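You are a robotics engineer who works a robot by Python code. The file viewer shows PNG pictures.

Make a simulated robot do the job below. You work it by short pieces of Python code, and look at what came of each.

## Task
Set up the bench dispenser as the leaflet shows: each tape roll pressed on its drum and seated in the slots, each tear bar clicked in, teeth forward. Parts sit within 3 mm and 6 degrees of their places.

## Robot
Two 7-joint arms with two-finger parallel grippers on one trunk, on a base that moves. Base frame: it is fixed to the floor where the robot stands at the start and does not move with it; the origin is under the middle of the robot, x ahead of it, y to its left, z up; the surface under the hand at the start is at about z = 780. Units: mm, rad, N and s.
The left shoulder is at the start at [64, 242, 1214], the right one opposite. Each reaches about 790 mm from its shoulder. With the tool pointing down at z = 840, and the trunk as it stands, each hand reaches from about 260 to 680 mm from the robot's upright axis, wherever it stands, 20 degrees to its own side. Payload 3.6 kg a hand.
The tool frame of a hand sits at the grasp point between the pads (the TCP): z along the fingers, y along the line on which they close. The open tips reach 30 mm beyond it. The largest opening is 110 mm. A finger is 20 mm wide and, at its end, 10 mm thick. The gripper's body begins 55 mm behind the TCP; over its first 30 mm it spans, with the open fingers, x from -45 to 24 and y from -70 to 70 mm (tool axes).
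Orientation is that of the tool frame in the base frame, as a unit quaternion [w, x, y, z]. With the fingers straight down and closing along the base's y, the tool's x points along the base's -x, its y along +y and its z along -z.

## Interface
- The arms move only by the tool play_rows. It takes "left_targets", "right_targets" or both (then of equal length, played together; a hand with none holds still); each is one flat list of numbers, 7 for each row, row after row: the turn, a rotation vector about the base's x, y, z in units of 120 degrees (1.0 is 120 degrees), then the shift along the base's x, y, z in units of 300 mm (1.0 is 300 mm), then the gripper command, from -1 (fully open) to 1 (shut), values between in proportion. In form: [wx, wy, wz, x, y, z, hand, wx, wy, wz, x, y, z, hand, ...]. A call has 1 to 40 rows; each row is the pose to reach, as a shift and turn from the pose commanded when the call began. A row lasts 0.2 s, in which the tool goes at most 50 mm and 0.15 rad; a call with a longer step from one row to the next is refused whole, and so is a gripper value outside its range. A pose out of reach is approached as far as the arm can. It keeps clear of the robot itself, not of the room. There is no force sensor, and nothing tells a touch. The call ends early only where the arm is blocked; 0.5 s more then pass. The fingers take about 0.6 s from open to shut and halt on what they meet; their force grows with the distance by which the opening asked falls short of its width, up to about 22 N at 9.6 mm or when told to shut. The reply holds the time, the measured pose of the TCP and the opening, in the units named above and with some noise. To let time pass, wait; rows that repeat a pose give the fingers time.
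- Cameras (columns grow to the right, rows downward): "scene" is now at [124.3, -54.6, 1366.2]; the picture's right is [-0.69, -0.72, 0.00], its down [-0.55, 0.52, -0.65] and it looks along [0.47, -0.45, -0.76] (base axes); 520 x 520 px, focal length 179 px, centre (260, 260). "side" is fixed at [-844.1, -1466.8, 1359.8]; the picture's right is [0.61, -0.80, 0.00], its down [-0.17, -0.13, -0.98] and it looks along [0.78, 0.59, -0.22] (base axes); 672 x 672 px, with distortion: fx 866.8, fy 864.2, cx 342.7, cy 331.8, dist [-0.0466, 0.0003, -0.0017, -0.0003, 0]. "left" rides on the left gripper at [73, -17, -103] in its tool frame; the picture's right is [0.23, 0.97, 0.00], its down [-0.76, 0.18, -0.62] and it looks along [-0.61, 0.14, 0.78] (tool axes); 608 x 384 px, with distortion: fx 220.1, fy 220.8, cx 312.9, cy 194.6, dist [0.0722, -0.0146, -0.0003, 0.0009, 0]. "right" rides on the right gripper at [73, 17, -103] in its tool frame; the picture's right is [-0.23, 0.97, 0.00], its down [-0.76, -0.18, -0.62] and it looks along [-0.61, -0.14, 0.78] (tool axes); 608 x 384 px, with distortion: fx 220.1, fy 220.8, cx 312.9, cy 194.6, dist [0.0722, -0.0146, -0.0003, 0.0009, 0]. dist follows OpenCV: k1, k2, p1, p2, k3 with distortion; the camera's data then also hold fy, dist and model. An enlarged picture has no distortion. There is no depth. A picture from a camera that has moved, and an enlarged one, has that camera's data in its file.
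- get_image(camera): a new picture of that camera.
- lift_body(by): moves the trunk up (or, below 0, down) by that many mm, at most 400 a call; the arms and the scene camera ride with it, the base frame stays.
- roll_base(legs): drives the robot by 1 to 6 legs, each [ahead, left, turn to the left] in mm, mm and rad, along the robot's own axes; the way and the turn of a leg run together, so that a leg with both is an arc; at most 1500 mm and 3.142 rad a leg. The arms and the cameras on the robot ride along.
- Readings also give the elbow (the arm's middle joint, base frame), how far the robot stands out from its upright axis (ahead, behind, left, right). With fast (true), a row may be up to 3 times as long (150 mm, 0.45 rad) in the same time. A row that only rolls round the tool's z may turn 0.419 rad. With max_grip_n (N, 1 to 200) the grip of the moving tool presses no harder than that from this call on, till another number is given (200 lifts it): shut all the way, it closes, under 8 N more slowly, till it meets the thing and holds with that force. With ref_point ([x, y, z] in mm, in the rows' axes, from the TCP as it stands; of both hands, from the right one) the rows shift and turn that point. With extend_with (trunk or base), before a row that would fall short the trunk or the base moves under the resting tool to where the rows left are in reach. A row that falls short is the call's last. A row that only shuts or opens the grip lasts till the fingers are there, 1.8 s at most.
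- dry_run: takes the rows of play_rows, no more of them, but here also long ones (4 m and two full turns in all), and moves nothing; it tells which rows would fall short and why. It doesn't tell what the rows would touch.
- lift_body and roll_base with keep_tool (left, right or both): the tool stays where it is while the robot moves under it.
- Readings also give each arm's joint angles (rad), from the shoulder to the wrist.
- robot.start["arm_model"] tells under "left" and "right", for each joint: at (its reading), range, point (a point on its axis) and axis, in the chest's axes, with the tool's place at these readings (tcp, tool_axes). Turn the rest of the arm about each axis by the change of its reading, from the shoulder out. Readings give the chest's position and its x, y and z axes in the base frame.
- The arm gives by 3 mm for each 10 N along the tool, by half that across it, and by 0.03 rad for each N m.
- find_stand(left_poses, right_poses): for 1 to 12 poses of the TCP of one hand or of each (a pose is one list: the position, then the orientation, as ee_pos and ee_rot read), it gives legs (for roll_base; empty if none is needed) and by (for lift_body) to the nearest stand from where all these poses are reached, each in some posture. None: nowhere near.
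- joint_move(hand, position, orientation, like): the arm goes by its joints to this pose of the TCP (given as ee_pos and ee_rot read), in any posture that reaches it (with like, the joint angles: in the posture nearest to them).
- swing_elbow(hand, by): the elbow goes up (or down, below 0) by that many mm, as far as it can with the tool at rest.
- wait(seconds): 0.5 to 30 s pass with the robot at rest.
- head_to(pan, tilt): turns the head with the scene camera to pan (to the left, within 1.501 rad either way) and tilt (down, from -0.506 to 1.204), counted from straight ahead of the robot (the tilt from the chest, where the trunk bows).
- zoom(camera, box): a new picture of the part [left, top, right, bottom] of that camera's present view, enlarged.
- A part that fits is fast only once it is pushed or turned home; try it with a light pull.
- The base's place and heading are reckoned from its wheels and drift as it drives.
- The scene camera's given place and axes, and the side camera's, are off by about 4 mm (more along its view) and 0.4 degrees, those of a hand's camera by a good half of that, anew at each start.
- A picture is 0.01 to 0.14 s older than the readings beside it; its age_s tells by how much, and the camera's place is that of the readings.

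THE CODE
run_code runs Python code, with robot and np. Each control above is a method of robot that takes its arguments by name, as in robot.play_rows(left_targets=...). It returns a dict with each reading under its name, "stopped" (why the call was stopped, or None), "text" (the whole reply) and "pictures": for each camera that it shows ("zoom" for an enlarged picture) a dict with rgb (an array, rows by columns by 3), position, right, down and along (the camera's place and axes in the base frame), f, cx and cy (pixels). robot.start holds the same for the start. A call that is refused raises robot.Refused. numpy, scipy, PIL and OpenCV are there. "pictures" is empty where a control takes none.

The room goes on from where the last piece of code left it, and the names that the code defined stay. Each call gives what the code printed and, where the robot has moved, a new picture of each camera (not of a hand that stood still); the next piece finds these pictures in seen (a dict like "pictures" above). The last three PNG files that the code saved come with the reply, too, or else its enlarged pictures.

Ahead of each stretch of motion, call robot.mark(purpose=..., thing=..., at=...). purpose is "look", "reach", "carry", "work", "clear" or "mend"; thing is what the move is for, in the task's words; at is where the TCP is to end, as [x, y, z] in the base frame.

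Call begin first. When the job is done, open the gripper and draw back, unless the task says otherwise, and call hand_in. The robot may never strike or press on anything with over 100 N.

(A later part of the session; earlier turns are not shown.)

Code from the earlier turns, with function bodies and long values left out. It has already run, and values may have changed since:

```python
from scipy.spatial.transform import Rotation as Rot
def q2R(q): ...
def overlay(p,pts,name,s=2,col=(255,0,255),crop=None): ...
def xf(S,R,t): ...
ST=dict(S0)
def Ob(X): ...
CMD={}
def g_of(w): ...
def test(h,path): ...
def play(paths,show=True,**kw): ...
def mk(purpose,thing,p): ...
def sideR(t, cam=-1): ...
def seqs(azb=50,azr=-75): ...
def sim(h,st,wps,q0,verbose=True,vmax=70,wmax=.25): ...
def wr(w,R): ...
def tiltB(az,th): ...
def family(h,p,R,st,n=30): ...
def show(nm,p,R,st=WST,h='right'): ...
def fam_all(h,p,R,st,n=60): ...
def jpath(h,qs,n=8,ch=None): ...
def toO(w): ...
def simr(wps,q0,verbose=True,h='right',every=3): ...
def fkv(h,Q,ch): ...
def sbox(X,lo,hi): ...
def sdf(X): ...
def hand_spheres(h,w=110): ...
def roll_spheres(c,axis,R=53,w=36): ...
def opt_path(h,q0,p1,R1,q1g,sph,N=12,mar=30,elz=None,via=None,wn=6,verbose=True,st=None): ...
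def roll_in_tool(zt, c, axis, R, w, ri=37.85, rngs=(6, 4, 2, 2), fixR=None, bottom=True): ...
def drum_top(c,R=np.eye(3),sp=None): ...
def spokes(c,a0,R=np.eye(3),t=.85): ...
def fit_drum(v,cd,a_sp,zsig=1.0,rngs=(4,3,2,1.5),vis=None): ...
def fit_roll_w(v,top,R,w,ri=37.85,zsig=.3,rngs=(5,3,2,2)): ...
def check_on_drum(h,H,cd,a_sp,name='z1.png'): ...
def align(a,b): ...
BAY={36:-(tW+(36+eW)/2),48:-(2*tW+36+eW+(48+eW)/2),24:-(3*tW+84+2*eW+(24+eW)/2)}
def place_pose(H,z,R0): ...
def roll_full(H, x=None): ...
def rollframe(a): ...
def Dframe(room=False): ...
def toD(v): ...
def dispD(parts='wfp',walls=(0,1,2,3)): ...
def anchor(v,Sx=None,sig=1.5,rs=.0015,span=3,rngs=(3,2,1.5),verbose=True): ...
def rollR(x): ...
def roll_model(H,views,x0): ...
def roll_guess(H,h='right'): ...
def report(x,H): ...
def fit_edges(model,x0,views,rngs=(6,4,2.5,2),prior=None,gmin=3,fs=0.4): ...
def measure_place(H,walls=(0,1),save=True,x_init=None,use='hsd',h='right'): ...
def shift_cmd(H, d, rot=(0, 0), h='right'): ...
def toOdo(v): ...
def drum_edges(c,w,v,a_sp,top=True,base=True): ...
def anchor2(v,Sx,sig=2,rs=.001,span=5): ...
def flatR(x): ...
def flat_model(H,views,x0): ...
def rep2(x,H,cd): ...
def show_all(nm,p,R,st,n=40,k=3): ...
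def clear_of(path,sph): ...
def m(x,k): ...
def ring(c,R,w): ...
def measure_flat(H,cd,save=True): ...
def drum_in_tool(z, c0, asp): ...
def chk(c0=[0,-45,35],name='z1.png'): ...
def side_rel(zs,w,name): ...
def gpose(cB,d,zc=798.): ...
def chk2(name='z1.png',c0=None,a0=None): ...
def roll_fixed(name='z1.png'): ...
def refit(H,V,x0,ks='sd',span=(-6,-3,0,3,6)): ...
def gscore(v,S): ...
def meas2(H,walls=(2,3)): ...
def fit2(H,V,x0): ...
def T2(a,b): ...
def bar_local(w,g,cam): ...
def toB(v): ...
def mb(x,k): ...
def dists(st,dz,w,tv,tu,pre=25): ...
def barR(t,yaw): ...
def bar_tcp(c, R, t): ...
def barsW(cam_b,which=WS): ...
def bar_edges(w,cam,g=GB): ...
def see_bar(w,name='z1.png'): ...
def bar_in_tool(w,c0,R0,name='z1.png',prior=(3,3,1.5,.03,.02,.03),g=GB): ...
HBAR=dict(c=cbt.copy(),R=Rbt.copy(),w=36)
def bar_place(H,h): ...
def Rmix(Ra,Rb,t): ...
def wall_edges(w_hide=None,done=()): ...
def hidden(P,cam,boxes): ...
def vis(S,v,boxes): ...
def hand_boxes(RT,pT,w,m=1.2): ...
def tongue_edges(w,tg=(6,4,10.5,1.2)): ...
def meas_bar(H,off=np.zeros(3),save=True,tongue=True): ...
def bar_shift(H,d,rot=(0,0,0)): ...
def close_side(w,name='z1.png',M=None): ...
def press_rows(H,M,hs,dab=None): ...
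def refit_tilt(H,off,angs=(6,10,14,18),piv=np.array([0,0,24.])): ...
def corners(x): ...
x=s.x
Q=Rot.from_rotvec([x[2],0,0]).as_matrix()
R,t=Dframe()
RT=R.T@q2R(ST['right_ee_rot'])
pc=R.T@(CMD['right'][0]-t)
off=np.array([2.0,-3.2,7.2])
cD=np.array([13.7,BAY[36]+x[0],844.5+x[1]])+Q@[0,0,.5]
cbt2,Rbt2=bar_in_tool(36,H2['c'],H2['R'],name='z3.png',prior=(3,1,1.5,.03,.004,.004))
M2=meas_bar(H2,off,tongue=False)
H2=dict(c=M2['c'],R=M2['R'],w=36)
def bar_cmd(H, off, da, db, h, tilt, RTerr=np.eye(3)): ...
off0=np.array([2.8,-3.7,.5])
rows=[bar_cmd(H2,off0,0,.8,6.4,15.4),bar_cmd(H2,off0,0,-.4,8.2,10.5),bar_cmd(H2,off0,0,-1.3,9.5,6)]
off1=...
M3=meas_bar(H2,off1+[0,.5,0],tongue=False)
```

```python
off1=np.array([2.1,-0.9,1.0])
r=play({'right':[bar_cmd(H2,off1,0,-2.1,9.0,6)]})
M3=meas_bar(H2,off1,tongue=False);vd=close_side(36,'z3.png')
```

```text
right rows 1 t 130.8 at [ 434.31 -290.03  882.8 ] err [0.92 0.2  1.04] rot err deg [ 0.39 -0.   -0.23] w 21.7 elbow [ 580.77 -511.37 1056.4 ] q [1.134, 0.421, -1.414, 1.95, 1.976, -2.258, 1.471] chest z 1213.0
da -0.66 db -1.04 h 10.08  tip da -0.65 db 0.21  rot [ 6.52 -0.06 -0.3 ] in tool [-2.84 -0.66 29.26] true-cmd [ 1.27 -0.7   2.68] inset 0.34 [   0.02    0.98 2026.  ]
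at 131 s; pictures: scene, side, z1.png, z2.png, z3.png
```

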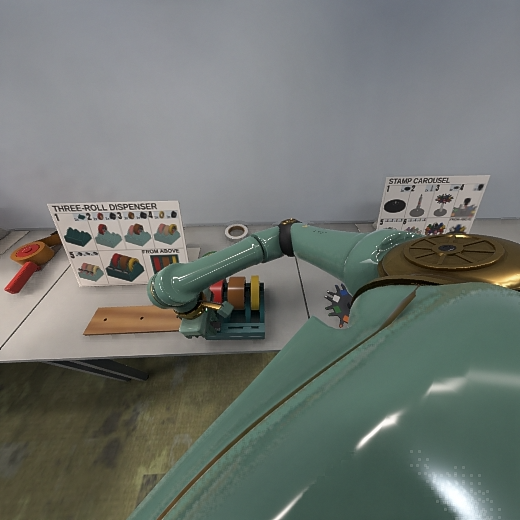

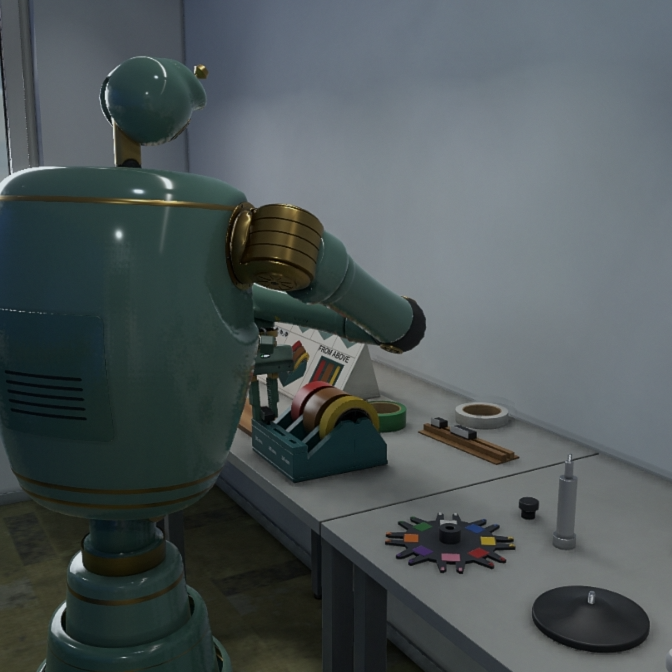

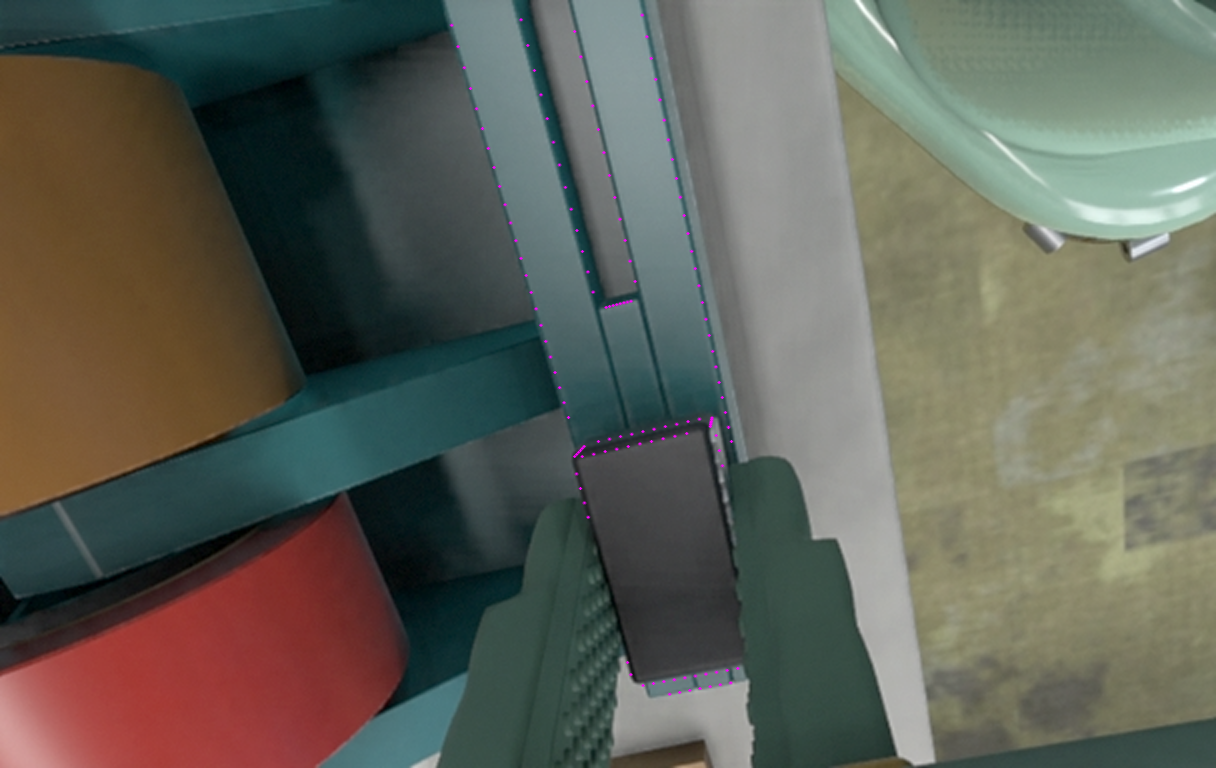

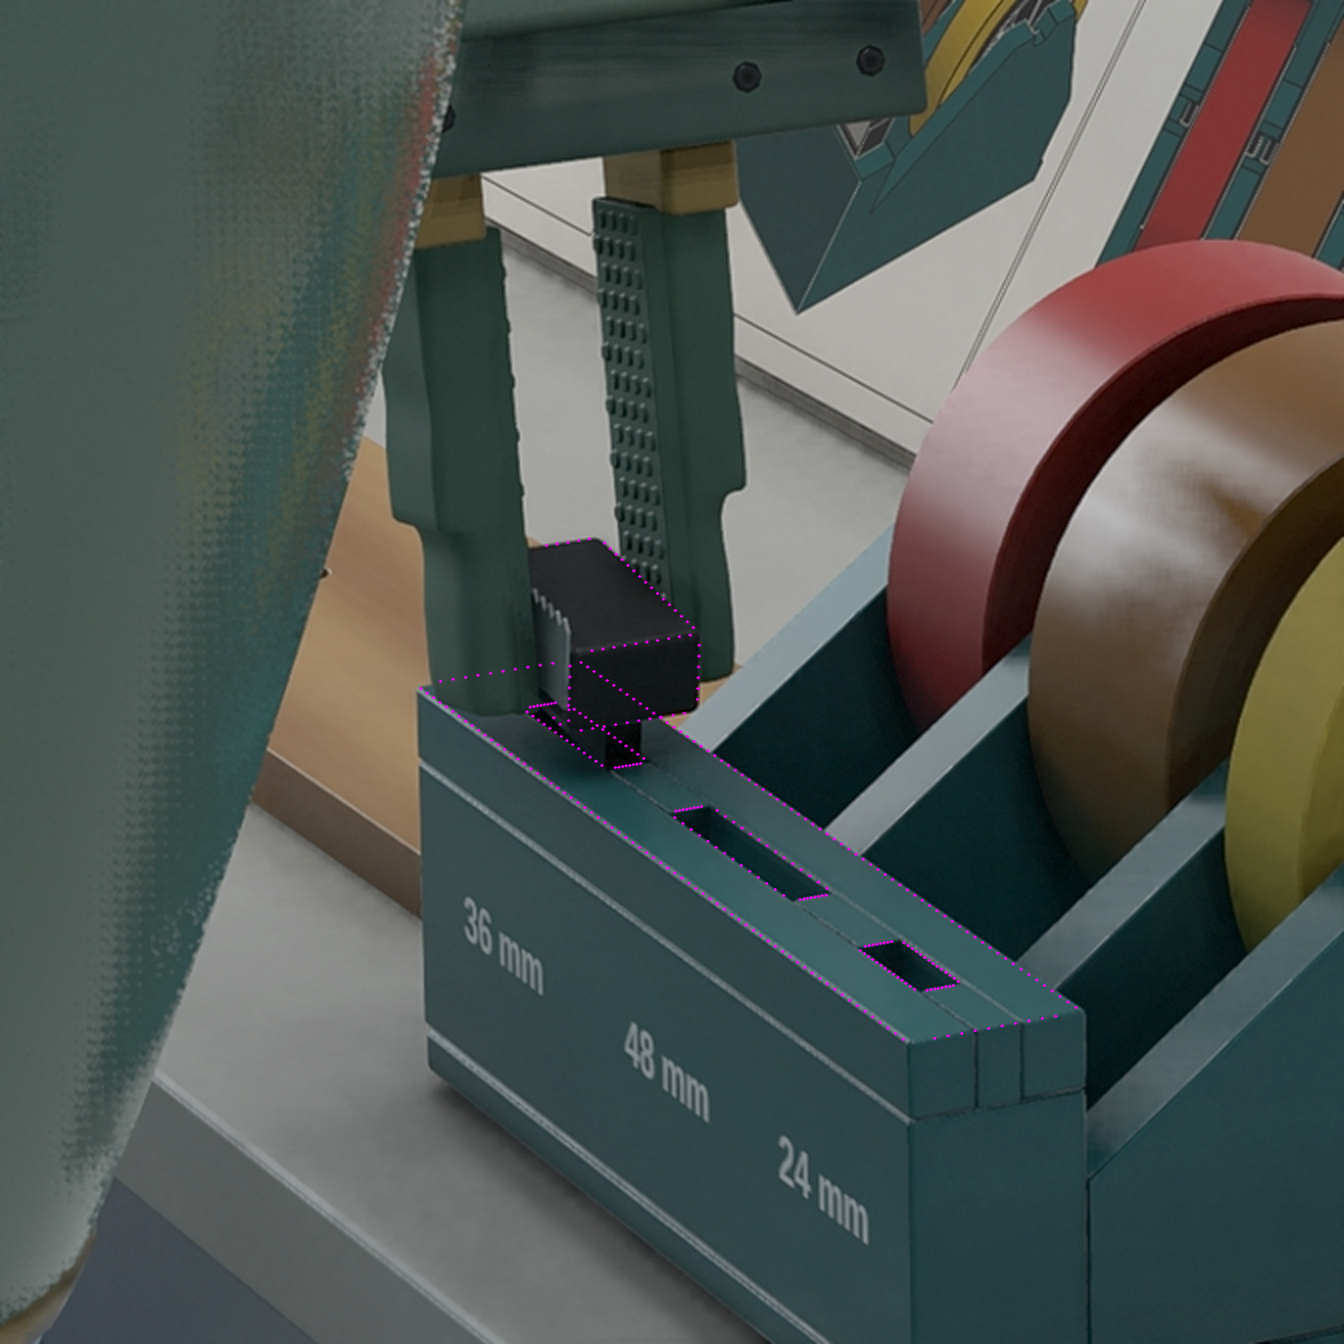

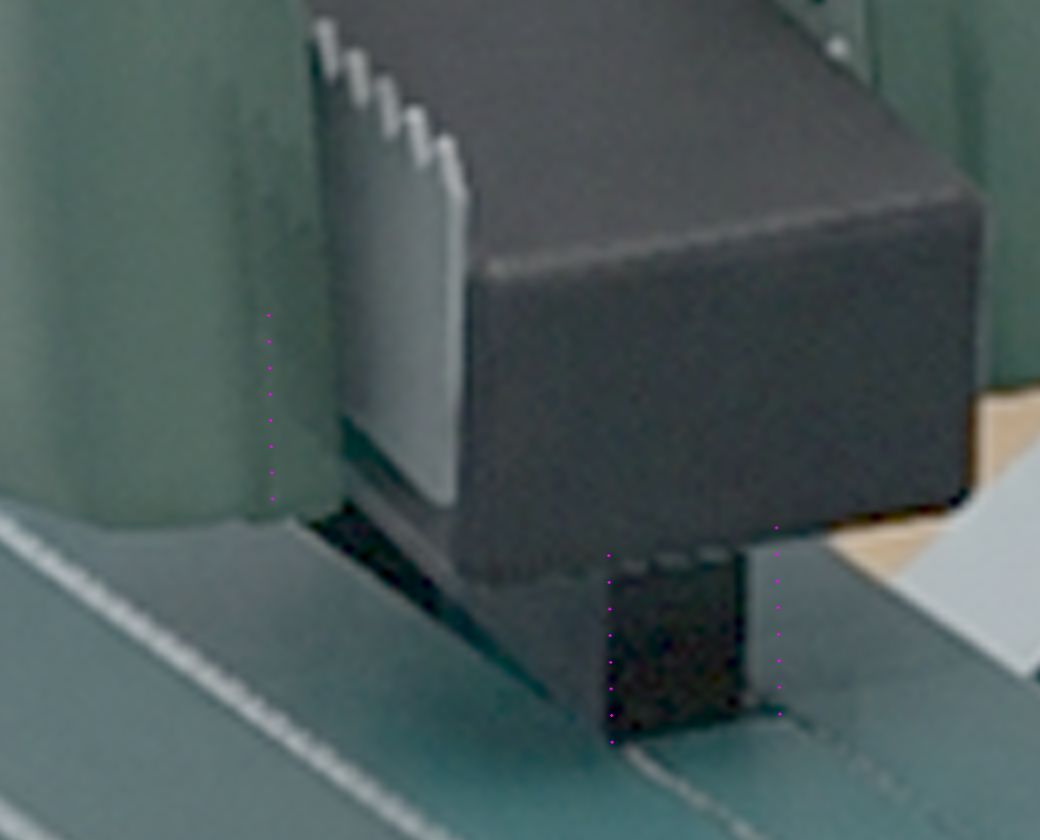

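```python
off1=np.array([1.6,-0.9,1.3])
r=play({'right':[bar_cmd(H2,off1,0,-1.9,7.7,4.5),bar_cmd(H2,off1,0,-1.7,6.2,2),bar_cmd(H2,off1,0,-1.5,5.0,0)]})
M3=meas_bar(H2,off1,tongue=False);vd=close_side(36,'z3.png')
```

```text
right rows 3 t 131.7 at [ 433.31 -284.37  877.1 ] err [-0.68  2.23  0.08] rot err deg [ 0.06 -0.06 -0.2 ] w 21.7 elbow [ 573.68 -489.71 1063.3 ] q [1.187, 0.361, -1.475, 1.841, 2.086, -2.293, 1.487] chest z 1212.9
da -0.55 db -0.58 h 5.76  tip da -0.54 db -0.40  rot [ 0.93 -0.04 -0.25] in tool [-2.41 -0.64 29.13] true-cmd [ 0.9  -0.3   2.48] inset 0.24 [   0.02    0.99 2028.  ]
at 132 s; pictures: scene, right, side, z1.png, z2.png, z3.png
```

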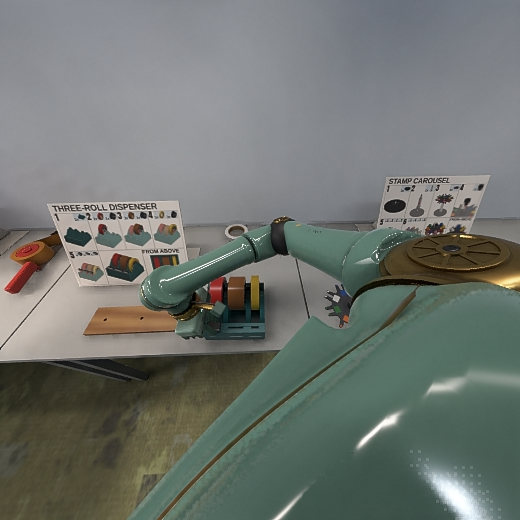

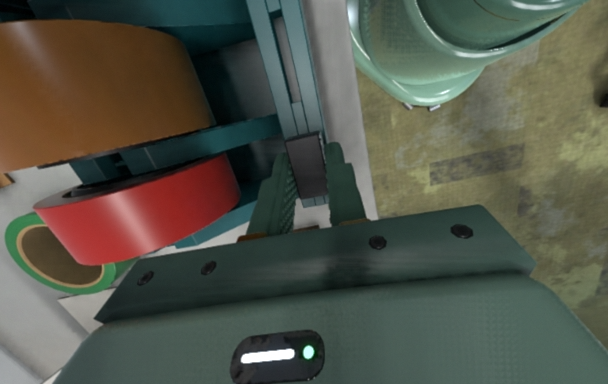

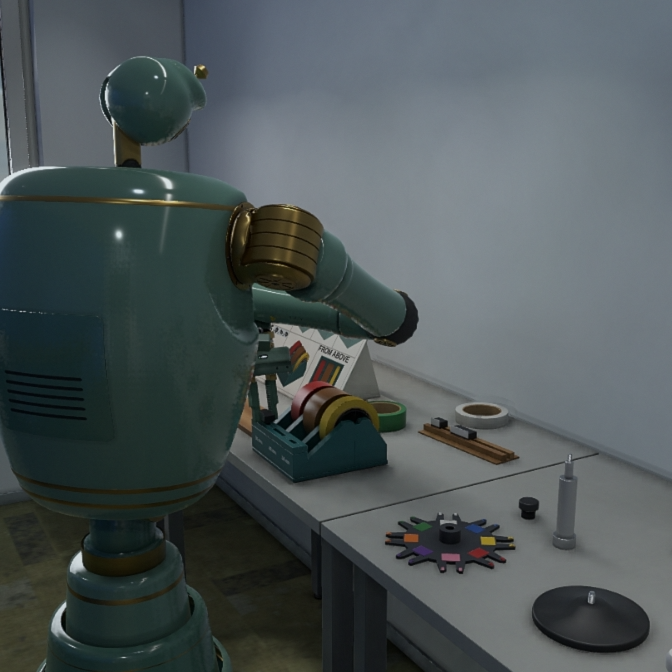

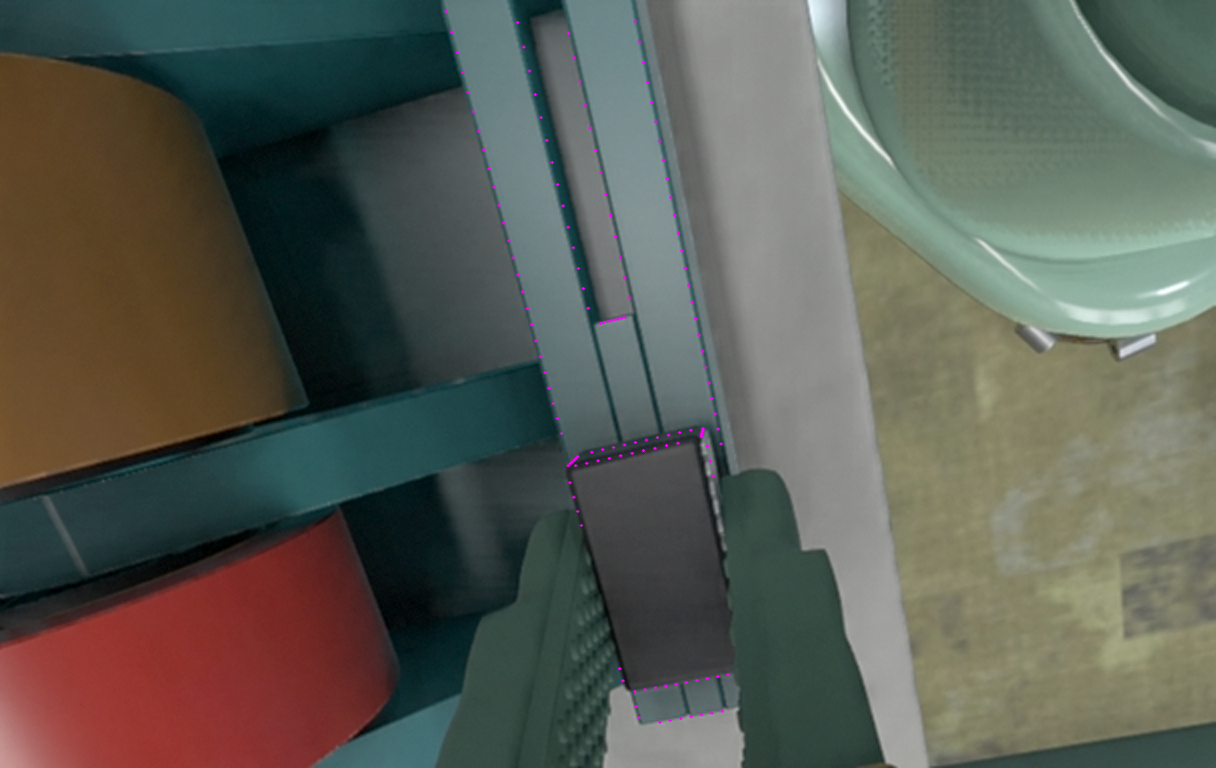

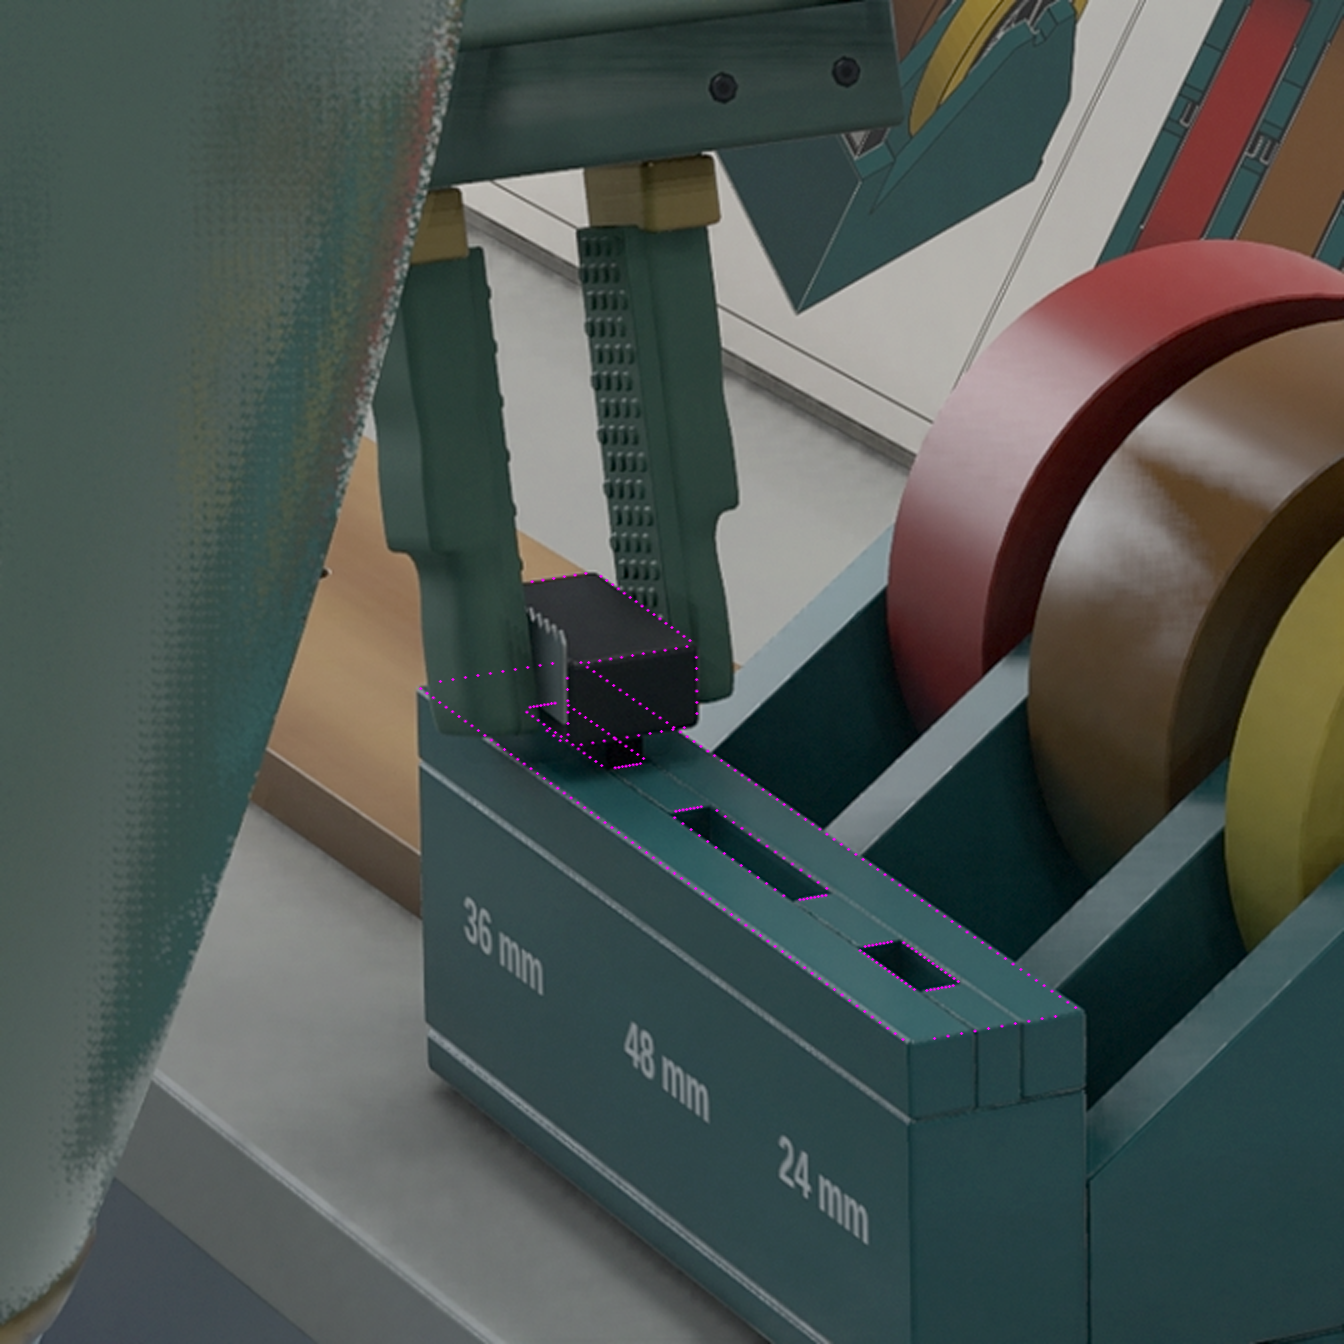

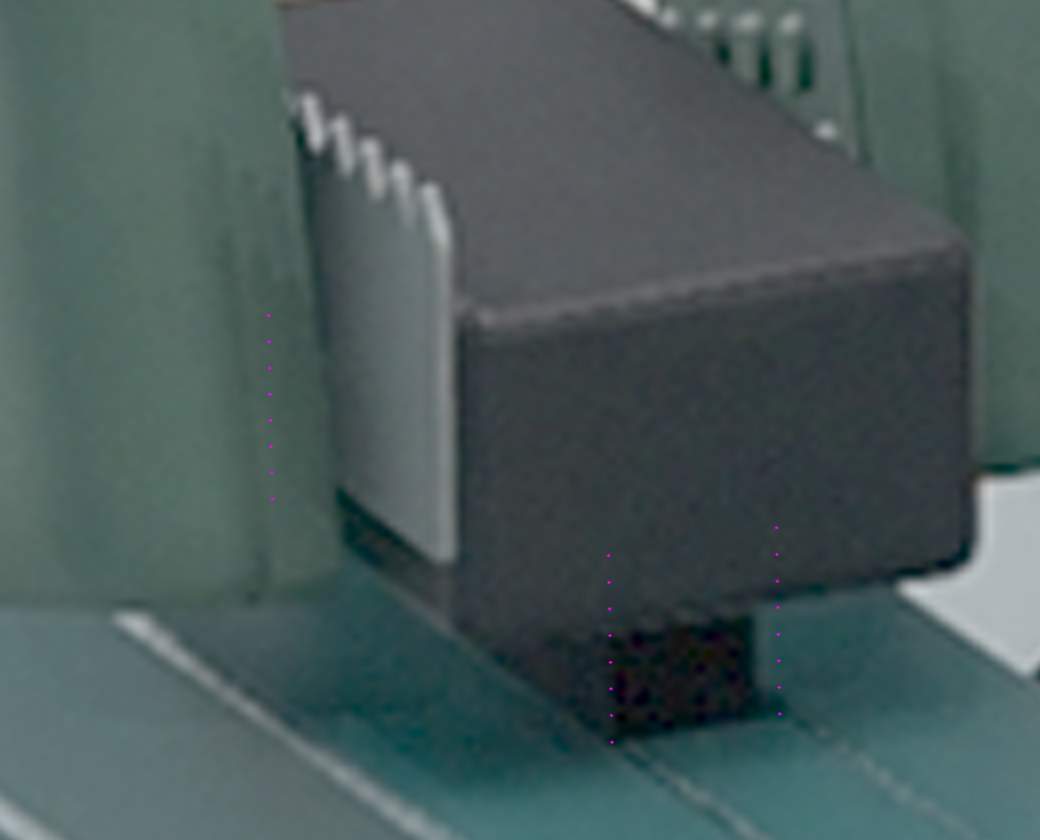

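```python
g30=g_of(31)
r=play({'right':[(CMD['right'][0],CMD['right'][1],g30)]})
Hn=dict(c=np.array([0,-.4,33.8]),R=HBAR['R'],w=36)
offn=np.array([2.2,-3,.8])
pn,Rn,_=bar_cmd(Hn,offn,0,0,1.5,0)
p0_,R0_=CMD['right']
rows=[((p0_+pn)/2+[0,0,1.5],Rmix(R0_,Rn,.5),g30),(pn,Rn,g30)]
r=play({'right':rows})
vd=close_side(36,'z3.png')
def bar_side(w,vd,h0=None):
    # bar pose from the side view alone (upright, in its pocket)
    R,t=Dframe();RT=R.T@q2R(ST['right_ee_rot']);pT=R.T@(CMD['right'][0]-t)+[2.2,-3,.8];c=np.array([13.65,BAY[w],845.])
    S=vis(xf(bar_edges(w,vd['position']-c),np.eye(3),c),vd,hand_boxes(RT,pT,ST['right_gripper_width'],.8));gd=gscore(vd,0)
    h=max(np.arange(-1,8,.1),key=lambda h:gd(S[0]+[0,0,h]))
    m=lambda x,k:xf((S[0]-c,S[1]-c),Rot.from_rotvec([x[2],x[3],0]).as_matrix(),c+[x[1],0,x[0]])
    x,q=fit_edges(m,[h,0,0,0],{'d':vd},rngs=(3,2,2),gmin=2,fs=1.);print('h %.2f (coarse %.1f) da %.2f tilts'%(x[0],h,x[1]),np.degrees(x[2:]).round(1),np.round(q,2));overlay(vd,m(x,0)[0],'z2.png',2);return x
xs_=bar_side(36,vd)
```

```text
right rows 1 t 132.3 at [ 433.96 -286.92  878.1 ] err [-0.02 -0.32  1.08] rot err deg [ 0.16 -0.12 -0.19] w 30.5 elbow [ 575.78 -491.31 1066.  ] q [1.183, 0.365, -1.475, 1.847, 2.08, -2.29, 1.485] chest z 1212.9
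right rows 2 t 133.3 at [ 435.04 -289.18  880.2 ] err [ 1.67 -0.56  0.7 ] rot err deg [-0.16 -0.03 -0.25] w 30.5 elbow [ 574.67 -540.08 1030.3 ] q [1.012, 0.478, -1.316, 2.056, 1.765, -2.192, 1.395] chest z 1212.9
h 0.13 (coarse 0.1) da -0.27 tilts [-0.  -0.4] [ 0.23  0.89 61.  ]
at 133 s; pictures: scene, right, side, z3.png, z2.png
```

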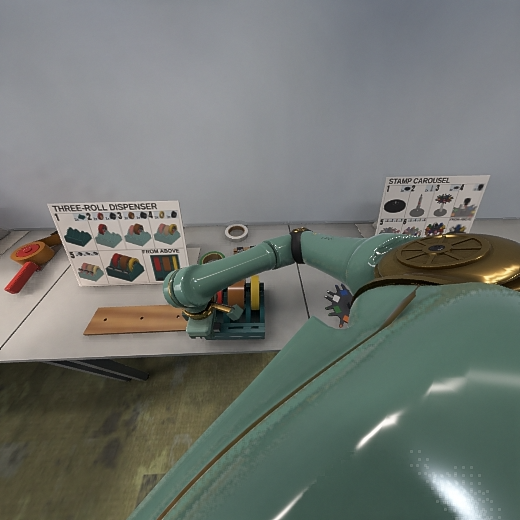

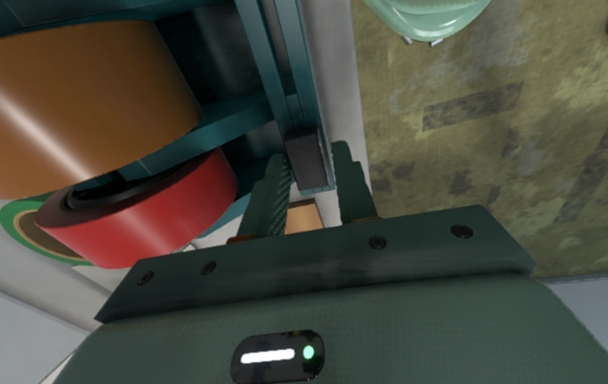

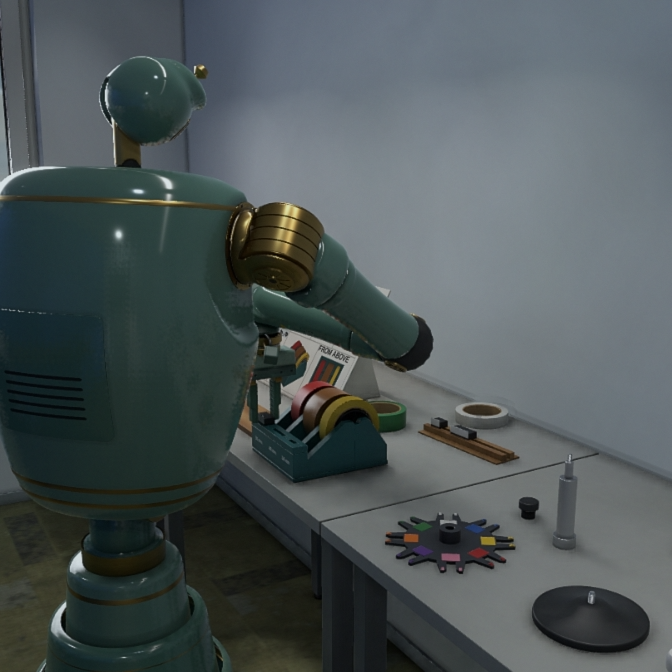

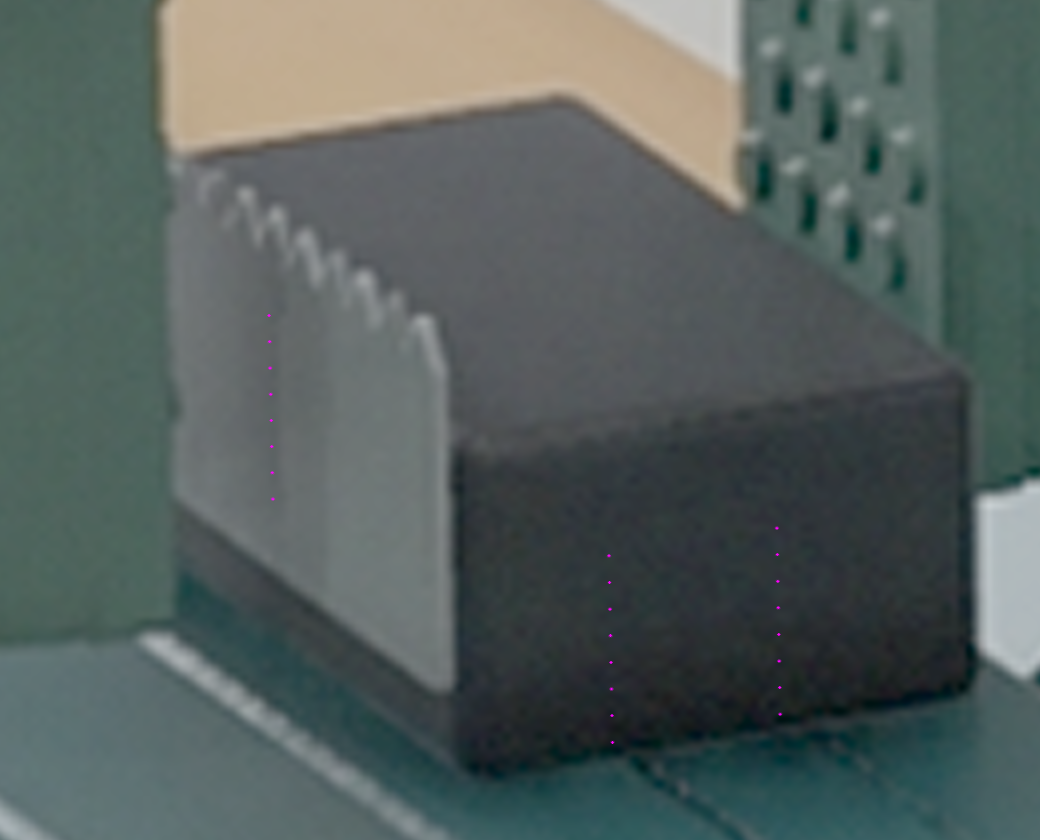

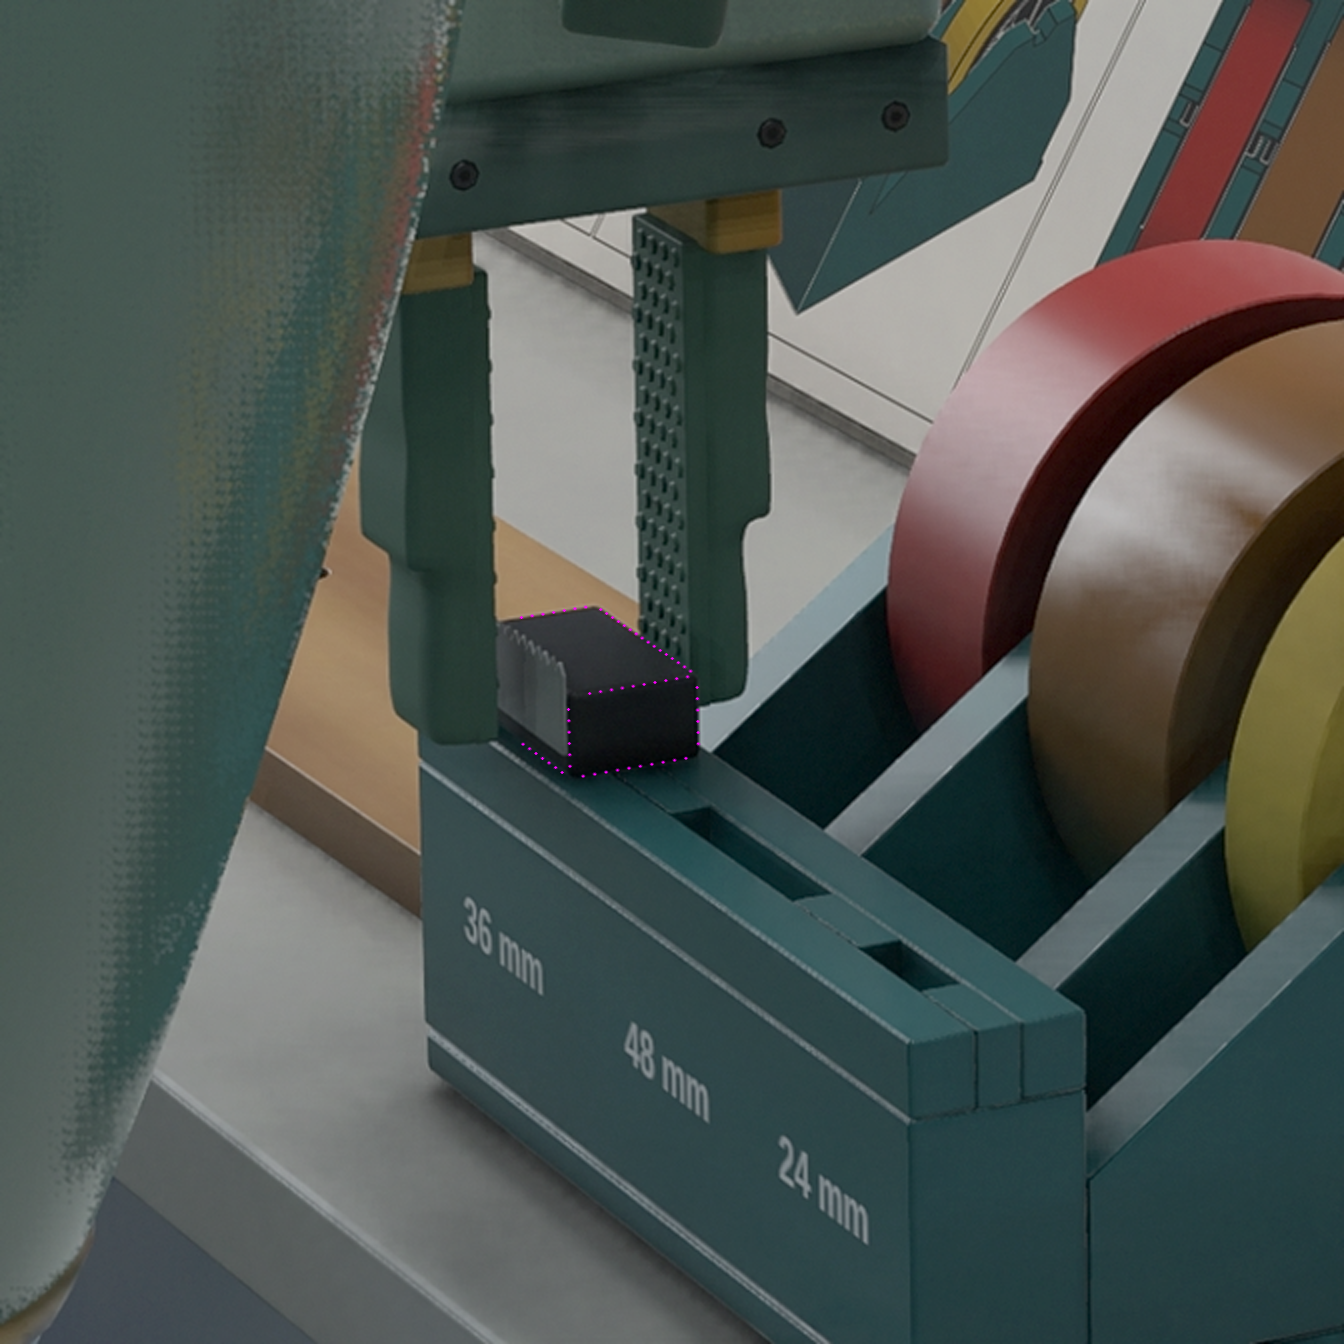

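```python
cb3,Rb3=bar_in_tool(36,np.array([0,-.4,35.5]),HBAR['R'],prior=(3,3,1,.005,.005,.01))
R,t=Dframe();p0_,R0_=CMD['right'];dy=float(np.clip(cb3[1]+.45,-2,2));p0_=p0_+R0_[:,1]*dy;print('shift along y',dy)
mk('work','36 mm tear bar',p0_-[0,0,8])
r=play({'right':[(p0_,R0_,1.)]*3+[(p0_-[0,0,d],R0_,1.) for d in(3.5,6.5,8,8)]})
cb4,_=bar_in_tool(36,cb3,HBAR['R'],prior=(3,3,1,.005,.005,.01));vd=close_side(36,'z3.png');xs_=bar_side(36,vd)
r=play({'right':[(p0_+[0,0,d],R0_,1.) for d in(-2,2.5)]})
cb5,_=bar_in_tool(36,cb3,HBAR['R'],prior=(3,3,1,.005,.005,.01));vd=close_side(36,'z3.png');xs_=bar_side(36,vd)
```

```text
bar in tool [ 1.11 -1.1  35.14] [-0.14 -0.13 -0.37] (np.float64(0.03860170243989811), np.float64(0.9935275080906149), 927)
shift along y -0.6508968187057249
right rows 7 t 135.1 at [ 434.23 -289.09  879.2 ] err [ 0.22 -0.45  7.7 ] rot err deg [-0.13 -0.19 -0.35] w 21.6 elbow [ 574.67 -540.08 1030.3 ] q [1.012, 0.478, -1.316, 2.049, 1.763, -2.189, 1.389] chest z 1212.0
bar in tool [ 1.06 -0.62 34.51] [-0.09 -0.18 -0.55] (np.float64(0.05245792194304377), np.float64(0.9849137931034483), 928)
h 0.08 (coarse 0.1) da -0.18 tilts [-0.1 -0.9] [ 0.27  0.83 54.  ]
right rows 2 t 136.0 at [ 435.54 -287.55  883.  ] err [1.52 1.09 1.  ] rot err deg [-0.09  0.06 -0.09] w 21.6 elbow [ 574.92 -539.64 1038.5 ] q [1.028, 0.482, -1.319, 2.058, 1.78, -2.19, 1.398] chest z 1211.3
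bar in tool [ 1.31 -0.49 34.09] [-0.23 -0.17 -0.5 ] (np.float64(0.06624387919507736), np.float64(0.9858849077090119), 921)
h 4.24 (coarse 4.2) da -0.29 tilts [ 0.  -0.6] [ 0.42  0.85 53.  ]
at 136 s; pictures: scene, right, side, z1.png, z3.png, z2.png
```

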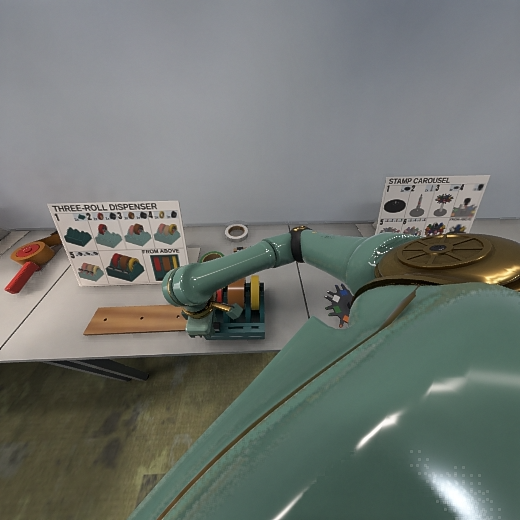

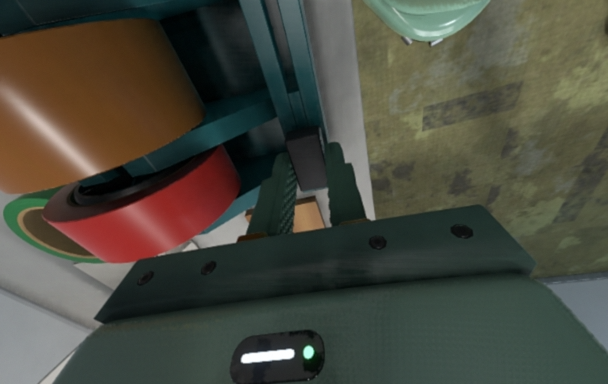

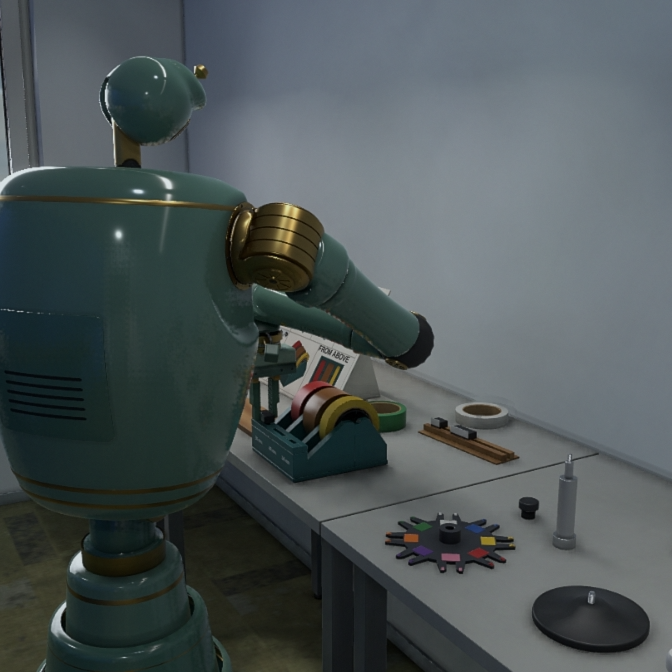

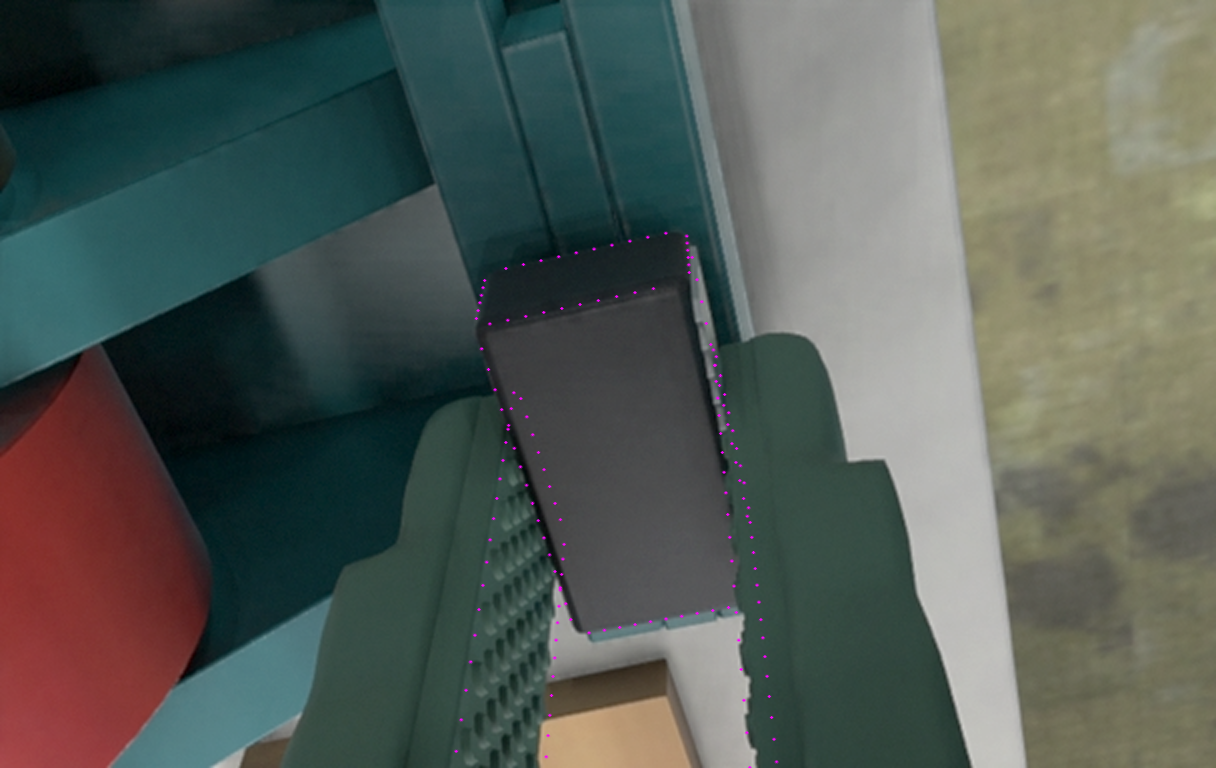

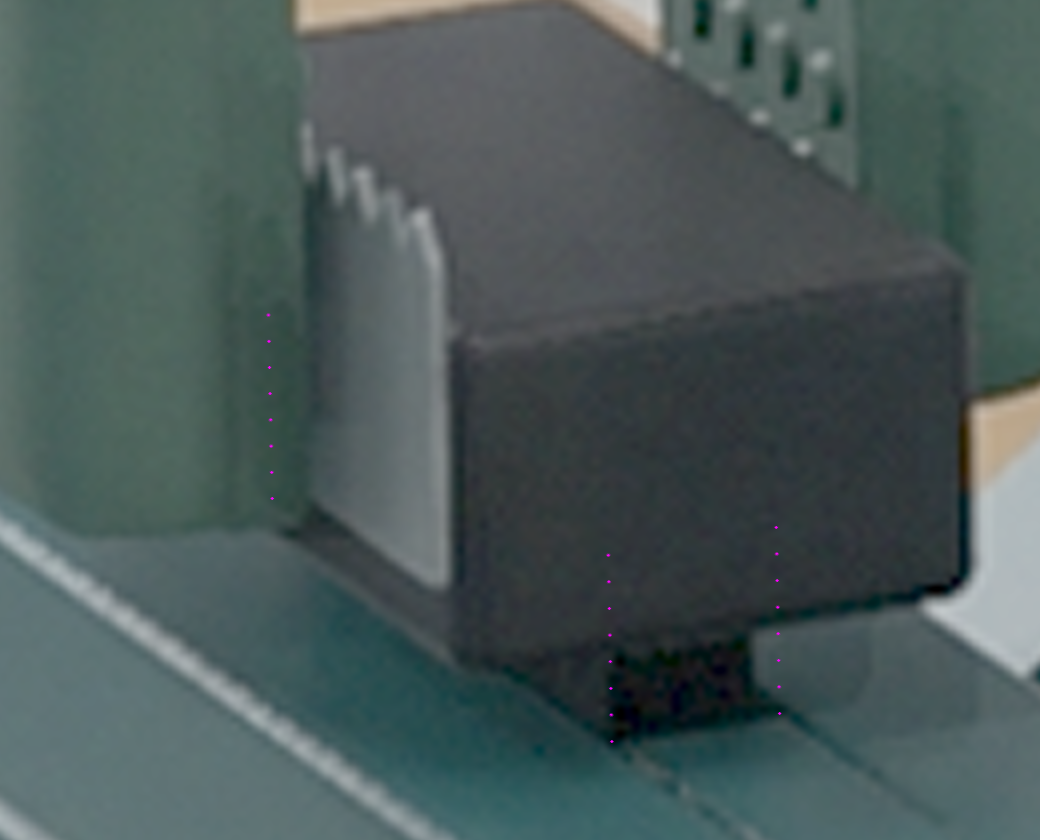

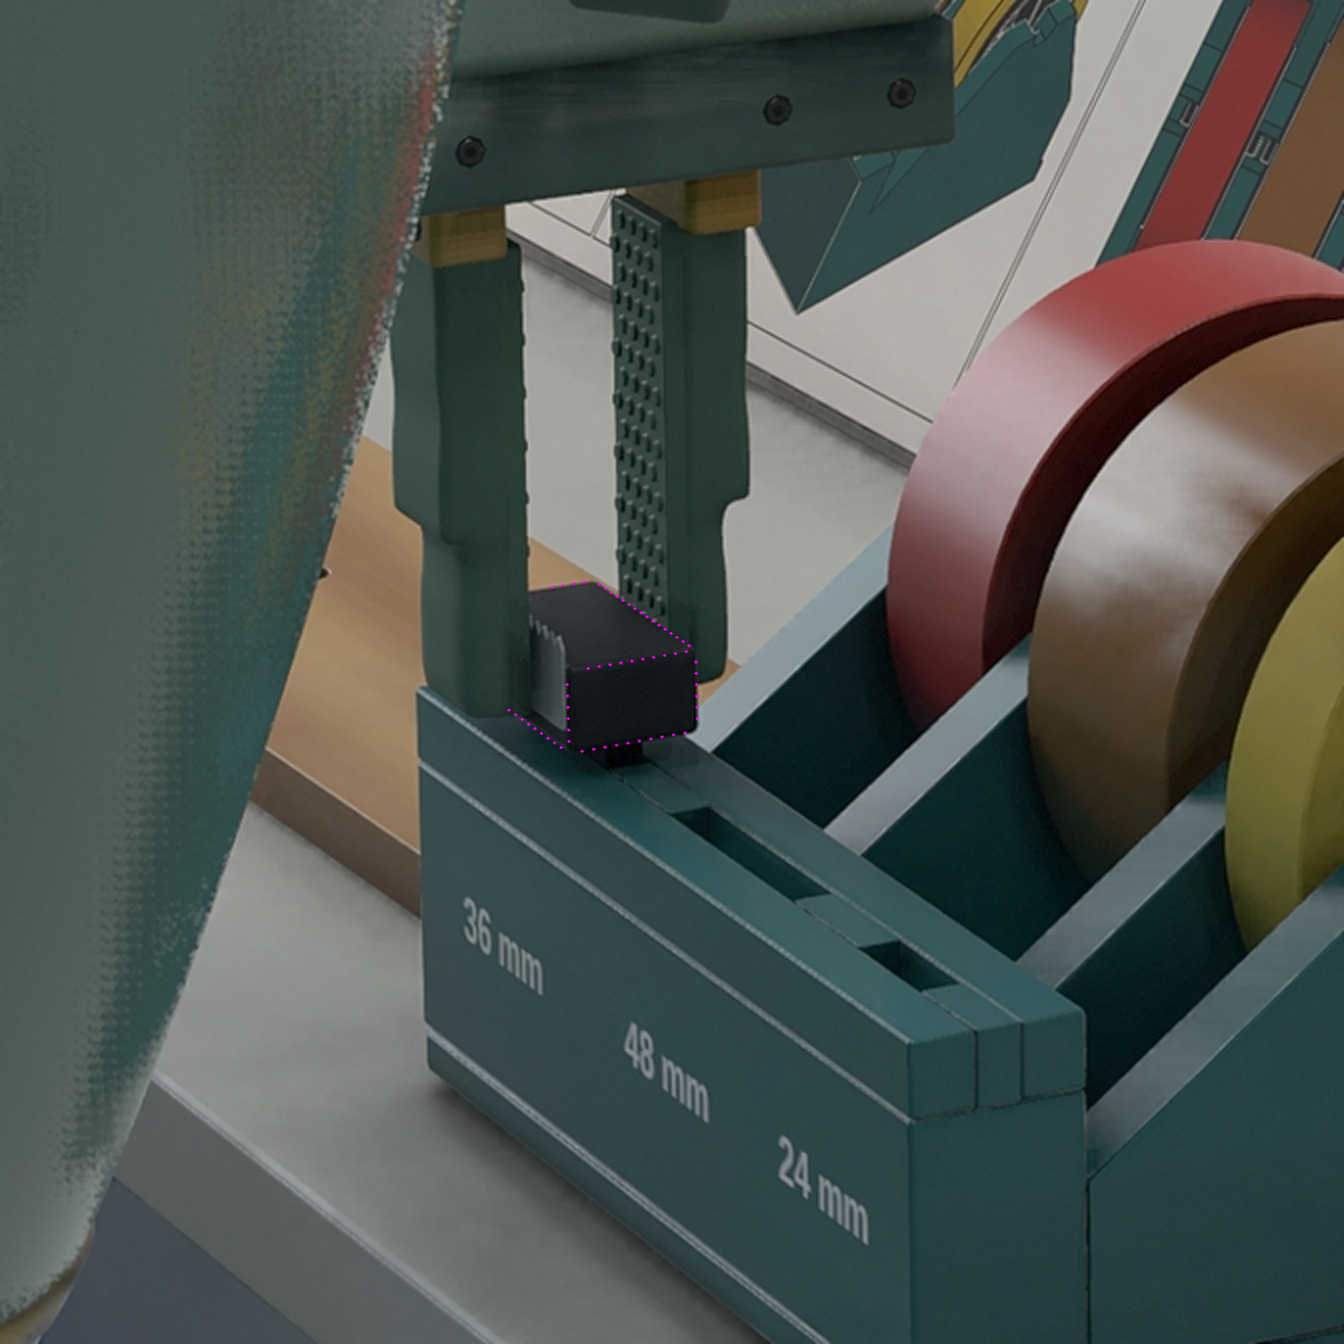

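```python
pz=p0_-[0,0,1.7]   # command at which the bar just rests on the wall
mk('work','36 mm tear bar',pz-[0,0,10])
r=play({'right':[(pz-[0,0,d],R0_,1.) for d in(1,6,10,10,10)]})
cb4,_=bar_in_tool(36,cb5,HBAR['R'],prior=(3,3,1,.005,.005,.01));vd=close_side(36,'z3.png');xs_=bar_side(36,vd)
M4=meas_bar(dict(c=cb4,R=HBAR['R'],w=36),np.array([1.8,-2.5,10]),tongue=False)
```

```text
right rows 5 t 137.1 at [ 434.35 -287.08  878.4 ] err [ 0.34  1.56 10.6 ] rot err deg [ 0.06 -0.32 -0.25] w 21.6 elbow [ 573.16 -539.85 1035.8 ] q [1.011, 0.478, -1.321, 2.051, 1.747, -2.18, 1.384] chest z 1214.3
bar in tool [-0.53 -1.27 35.63] [-0.2  -0.12  0.17] (np.float64(0.03600065143749706), np.float64(0.9868421052631579), 912)
h -0.00 (coarse -0.0) da 0.00 tilts [0. 0.] [ 0.52  0.67 36.  ]
da 0.02 db 1.82 h -0.59  tip da 0.09 db 1.77  rot [-0.23 -0.36 -0.35] in tool [-0.34 -0.96 35.17] true-cmd [ 0.82 -1.54 11.77] inset -0.41 [   0.02    0.99 1999.  ]
at 137 s; pictures: scene, right, side, z3.png, z1.png, z2.png
```

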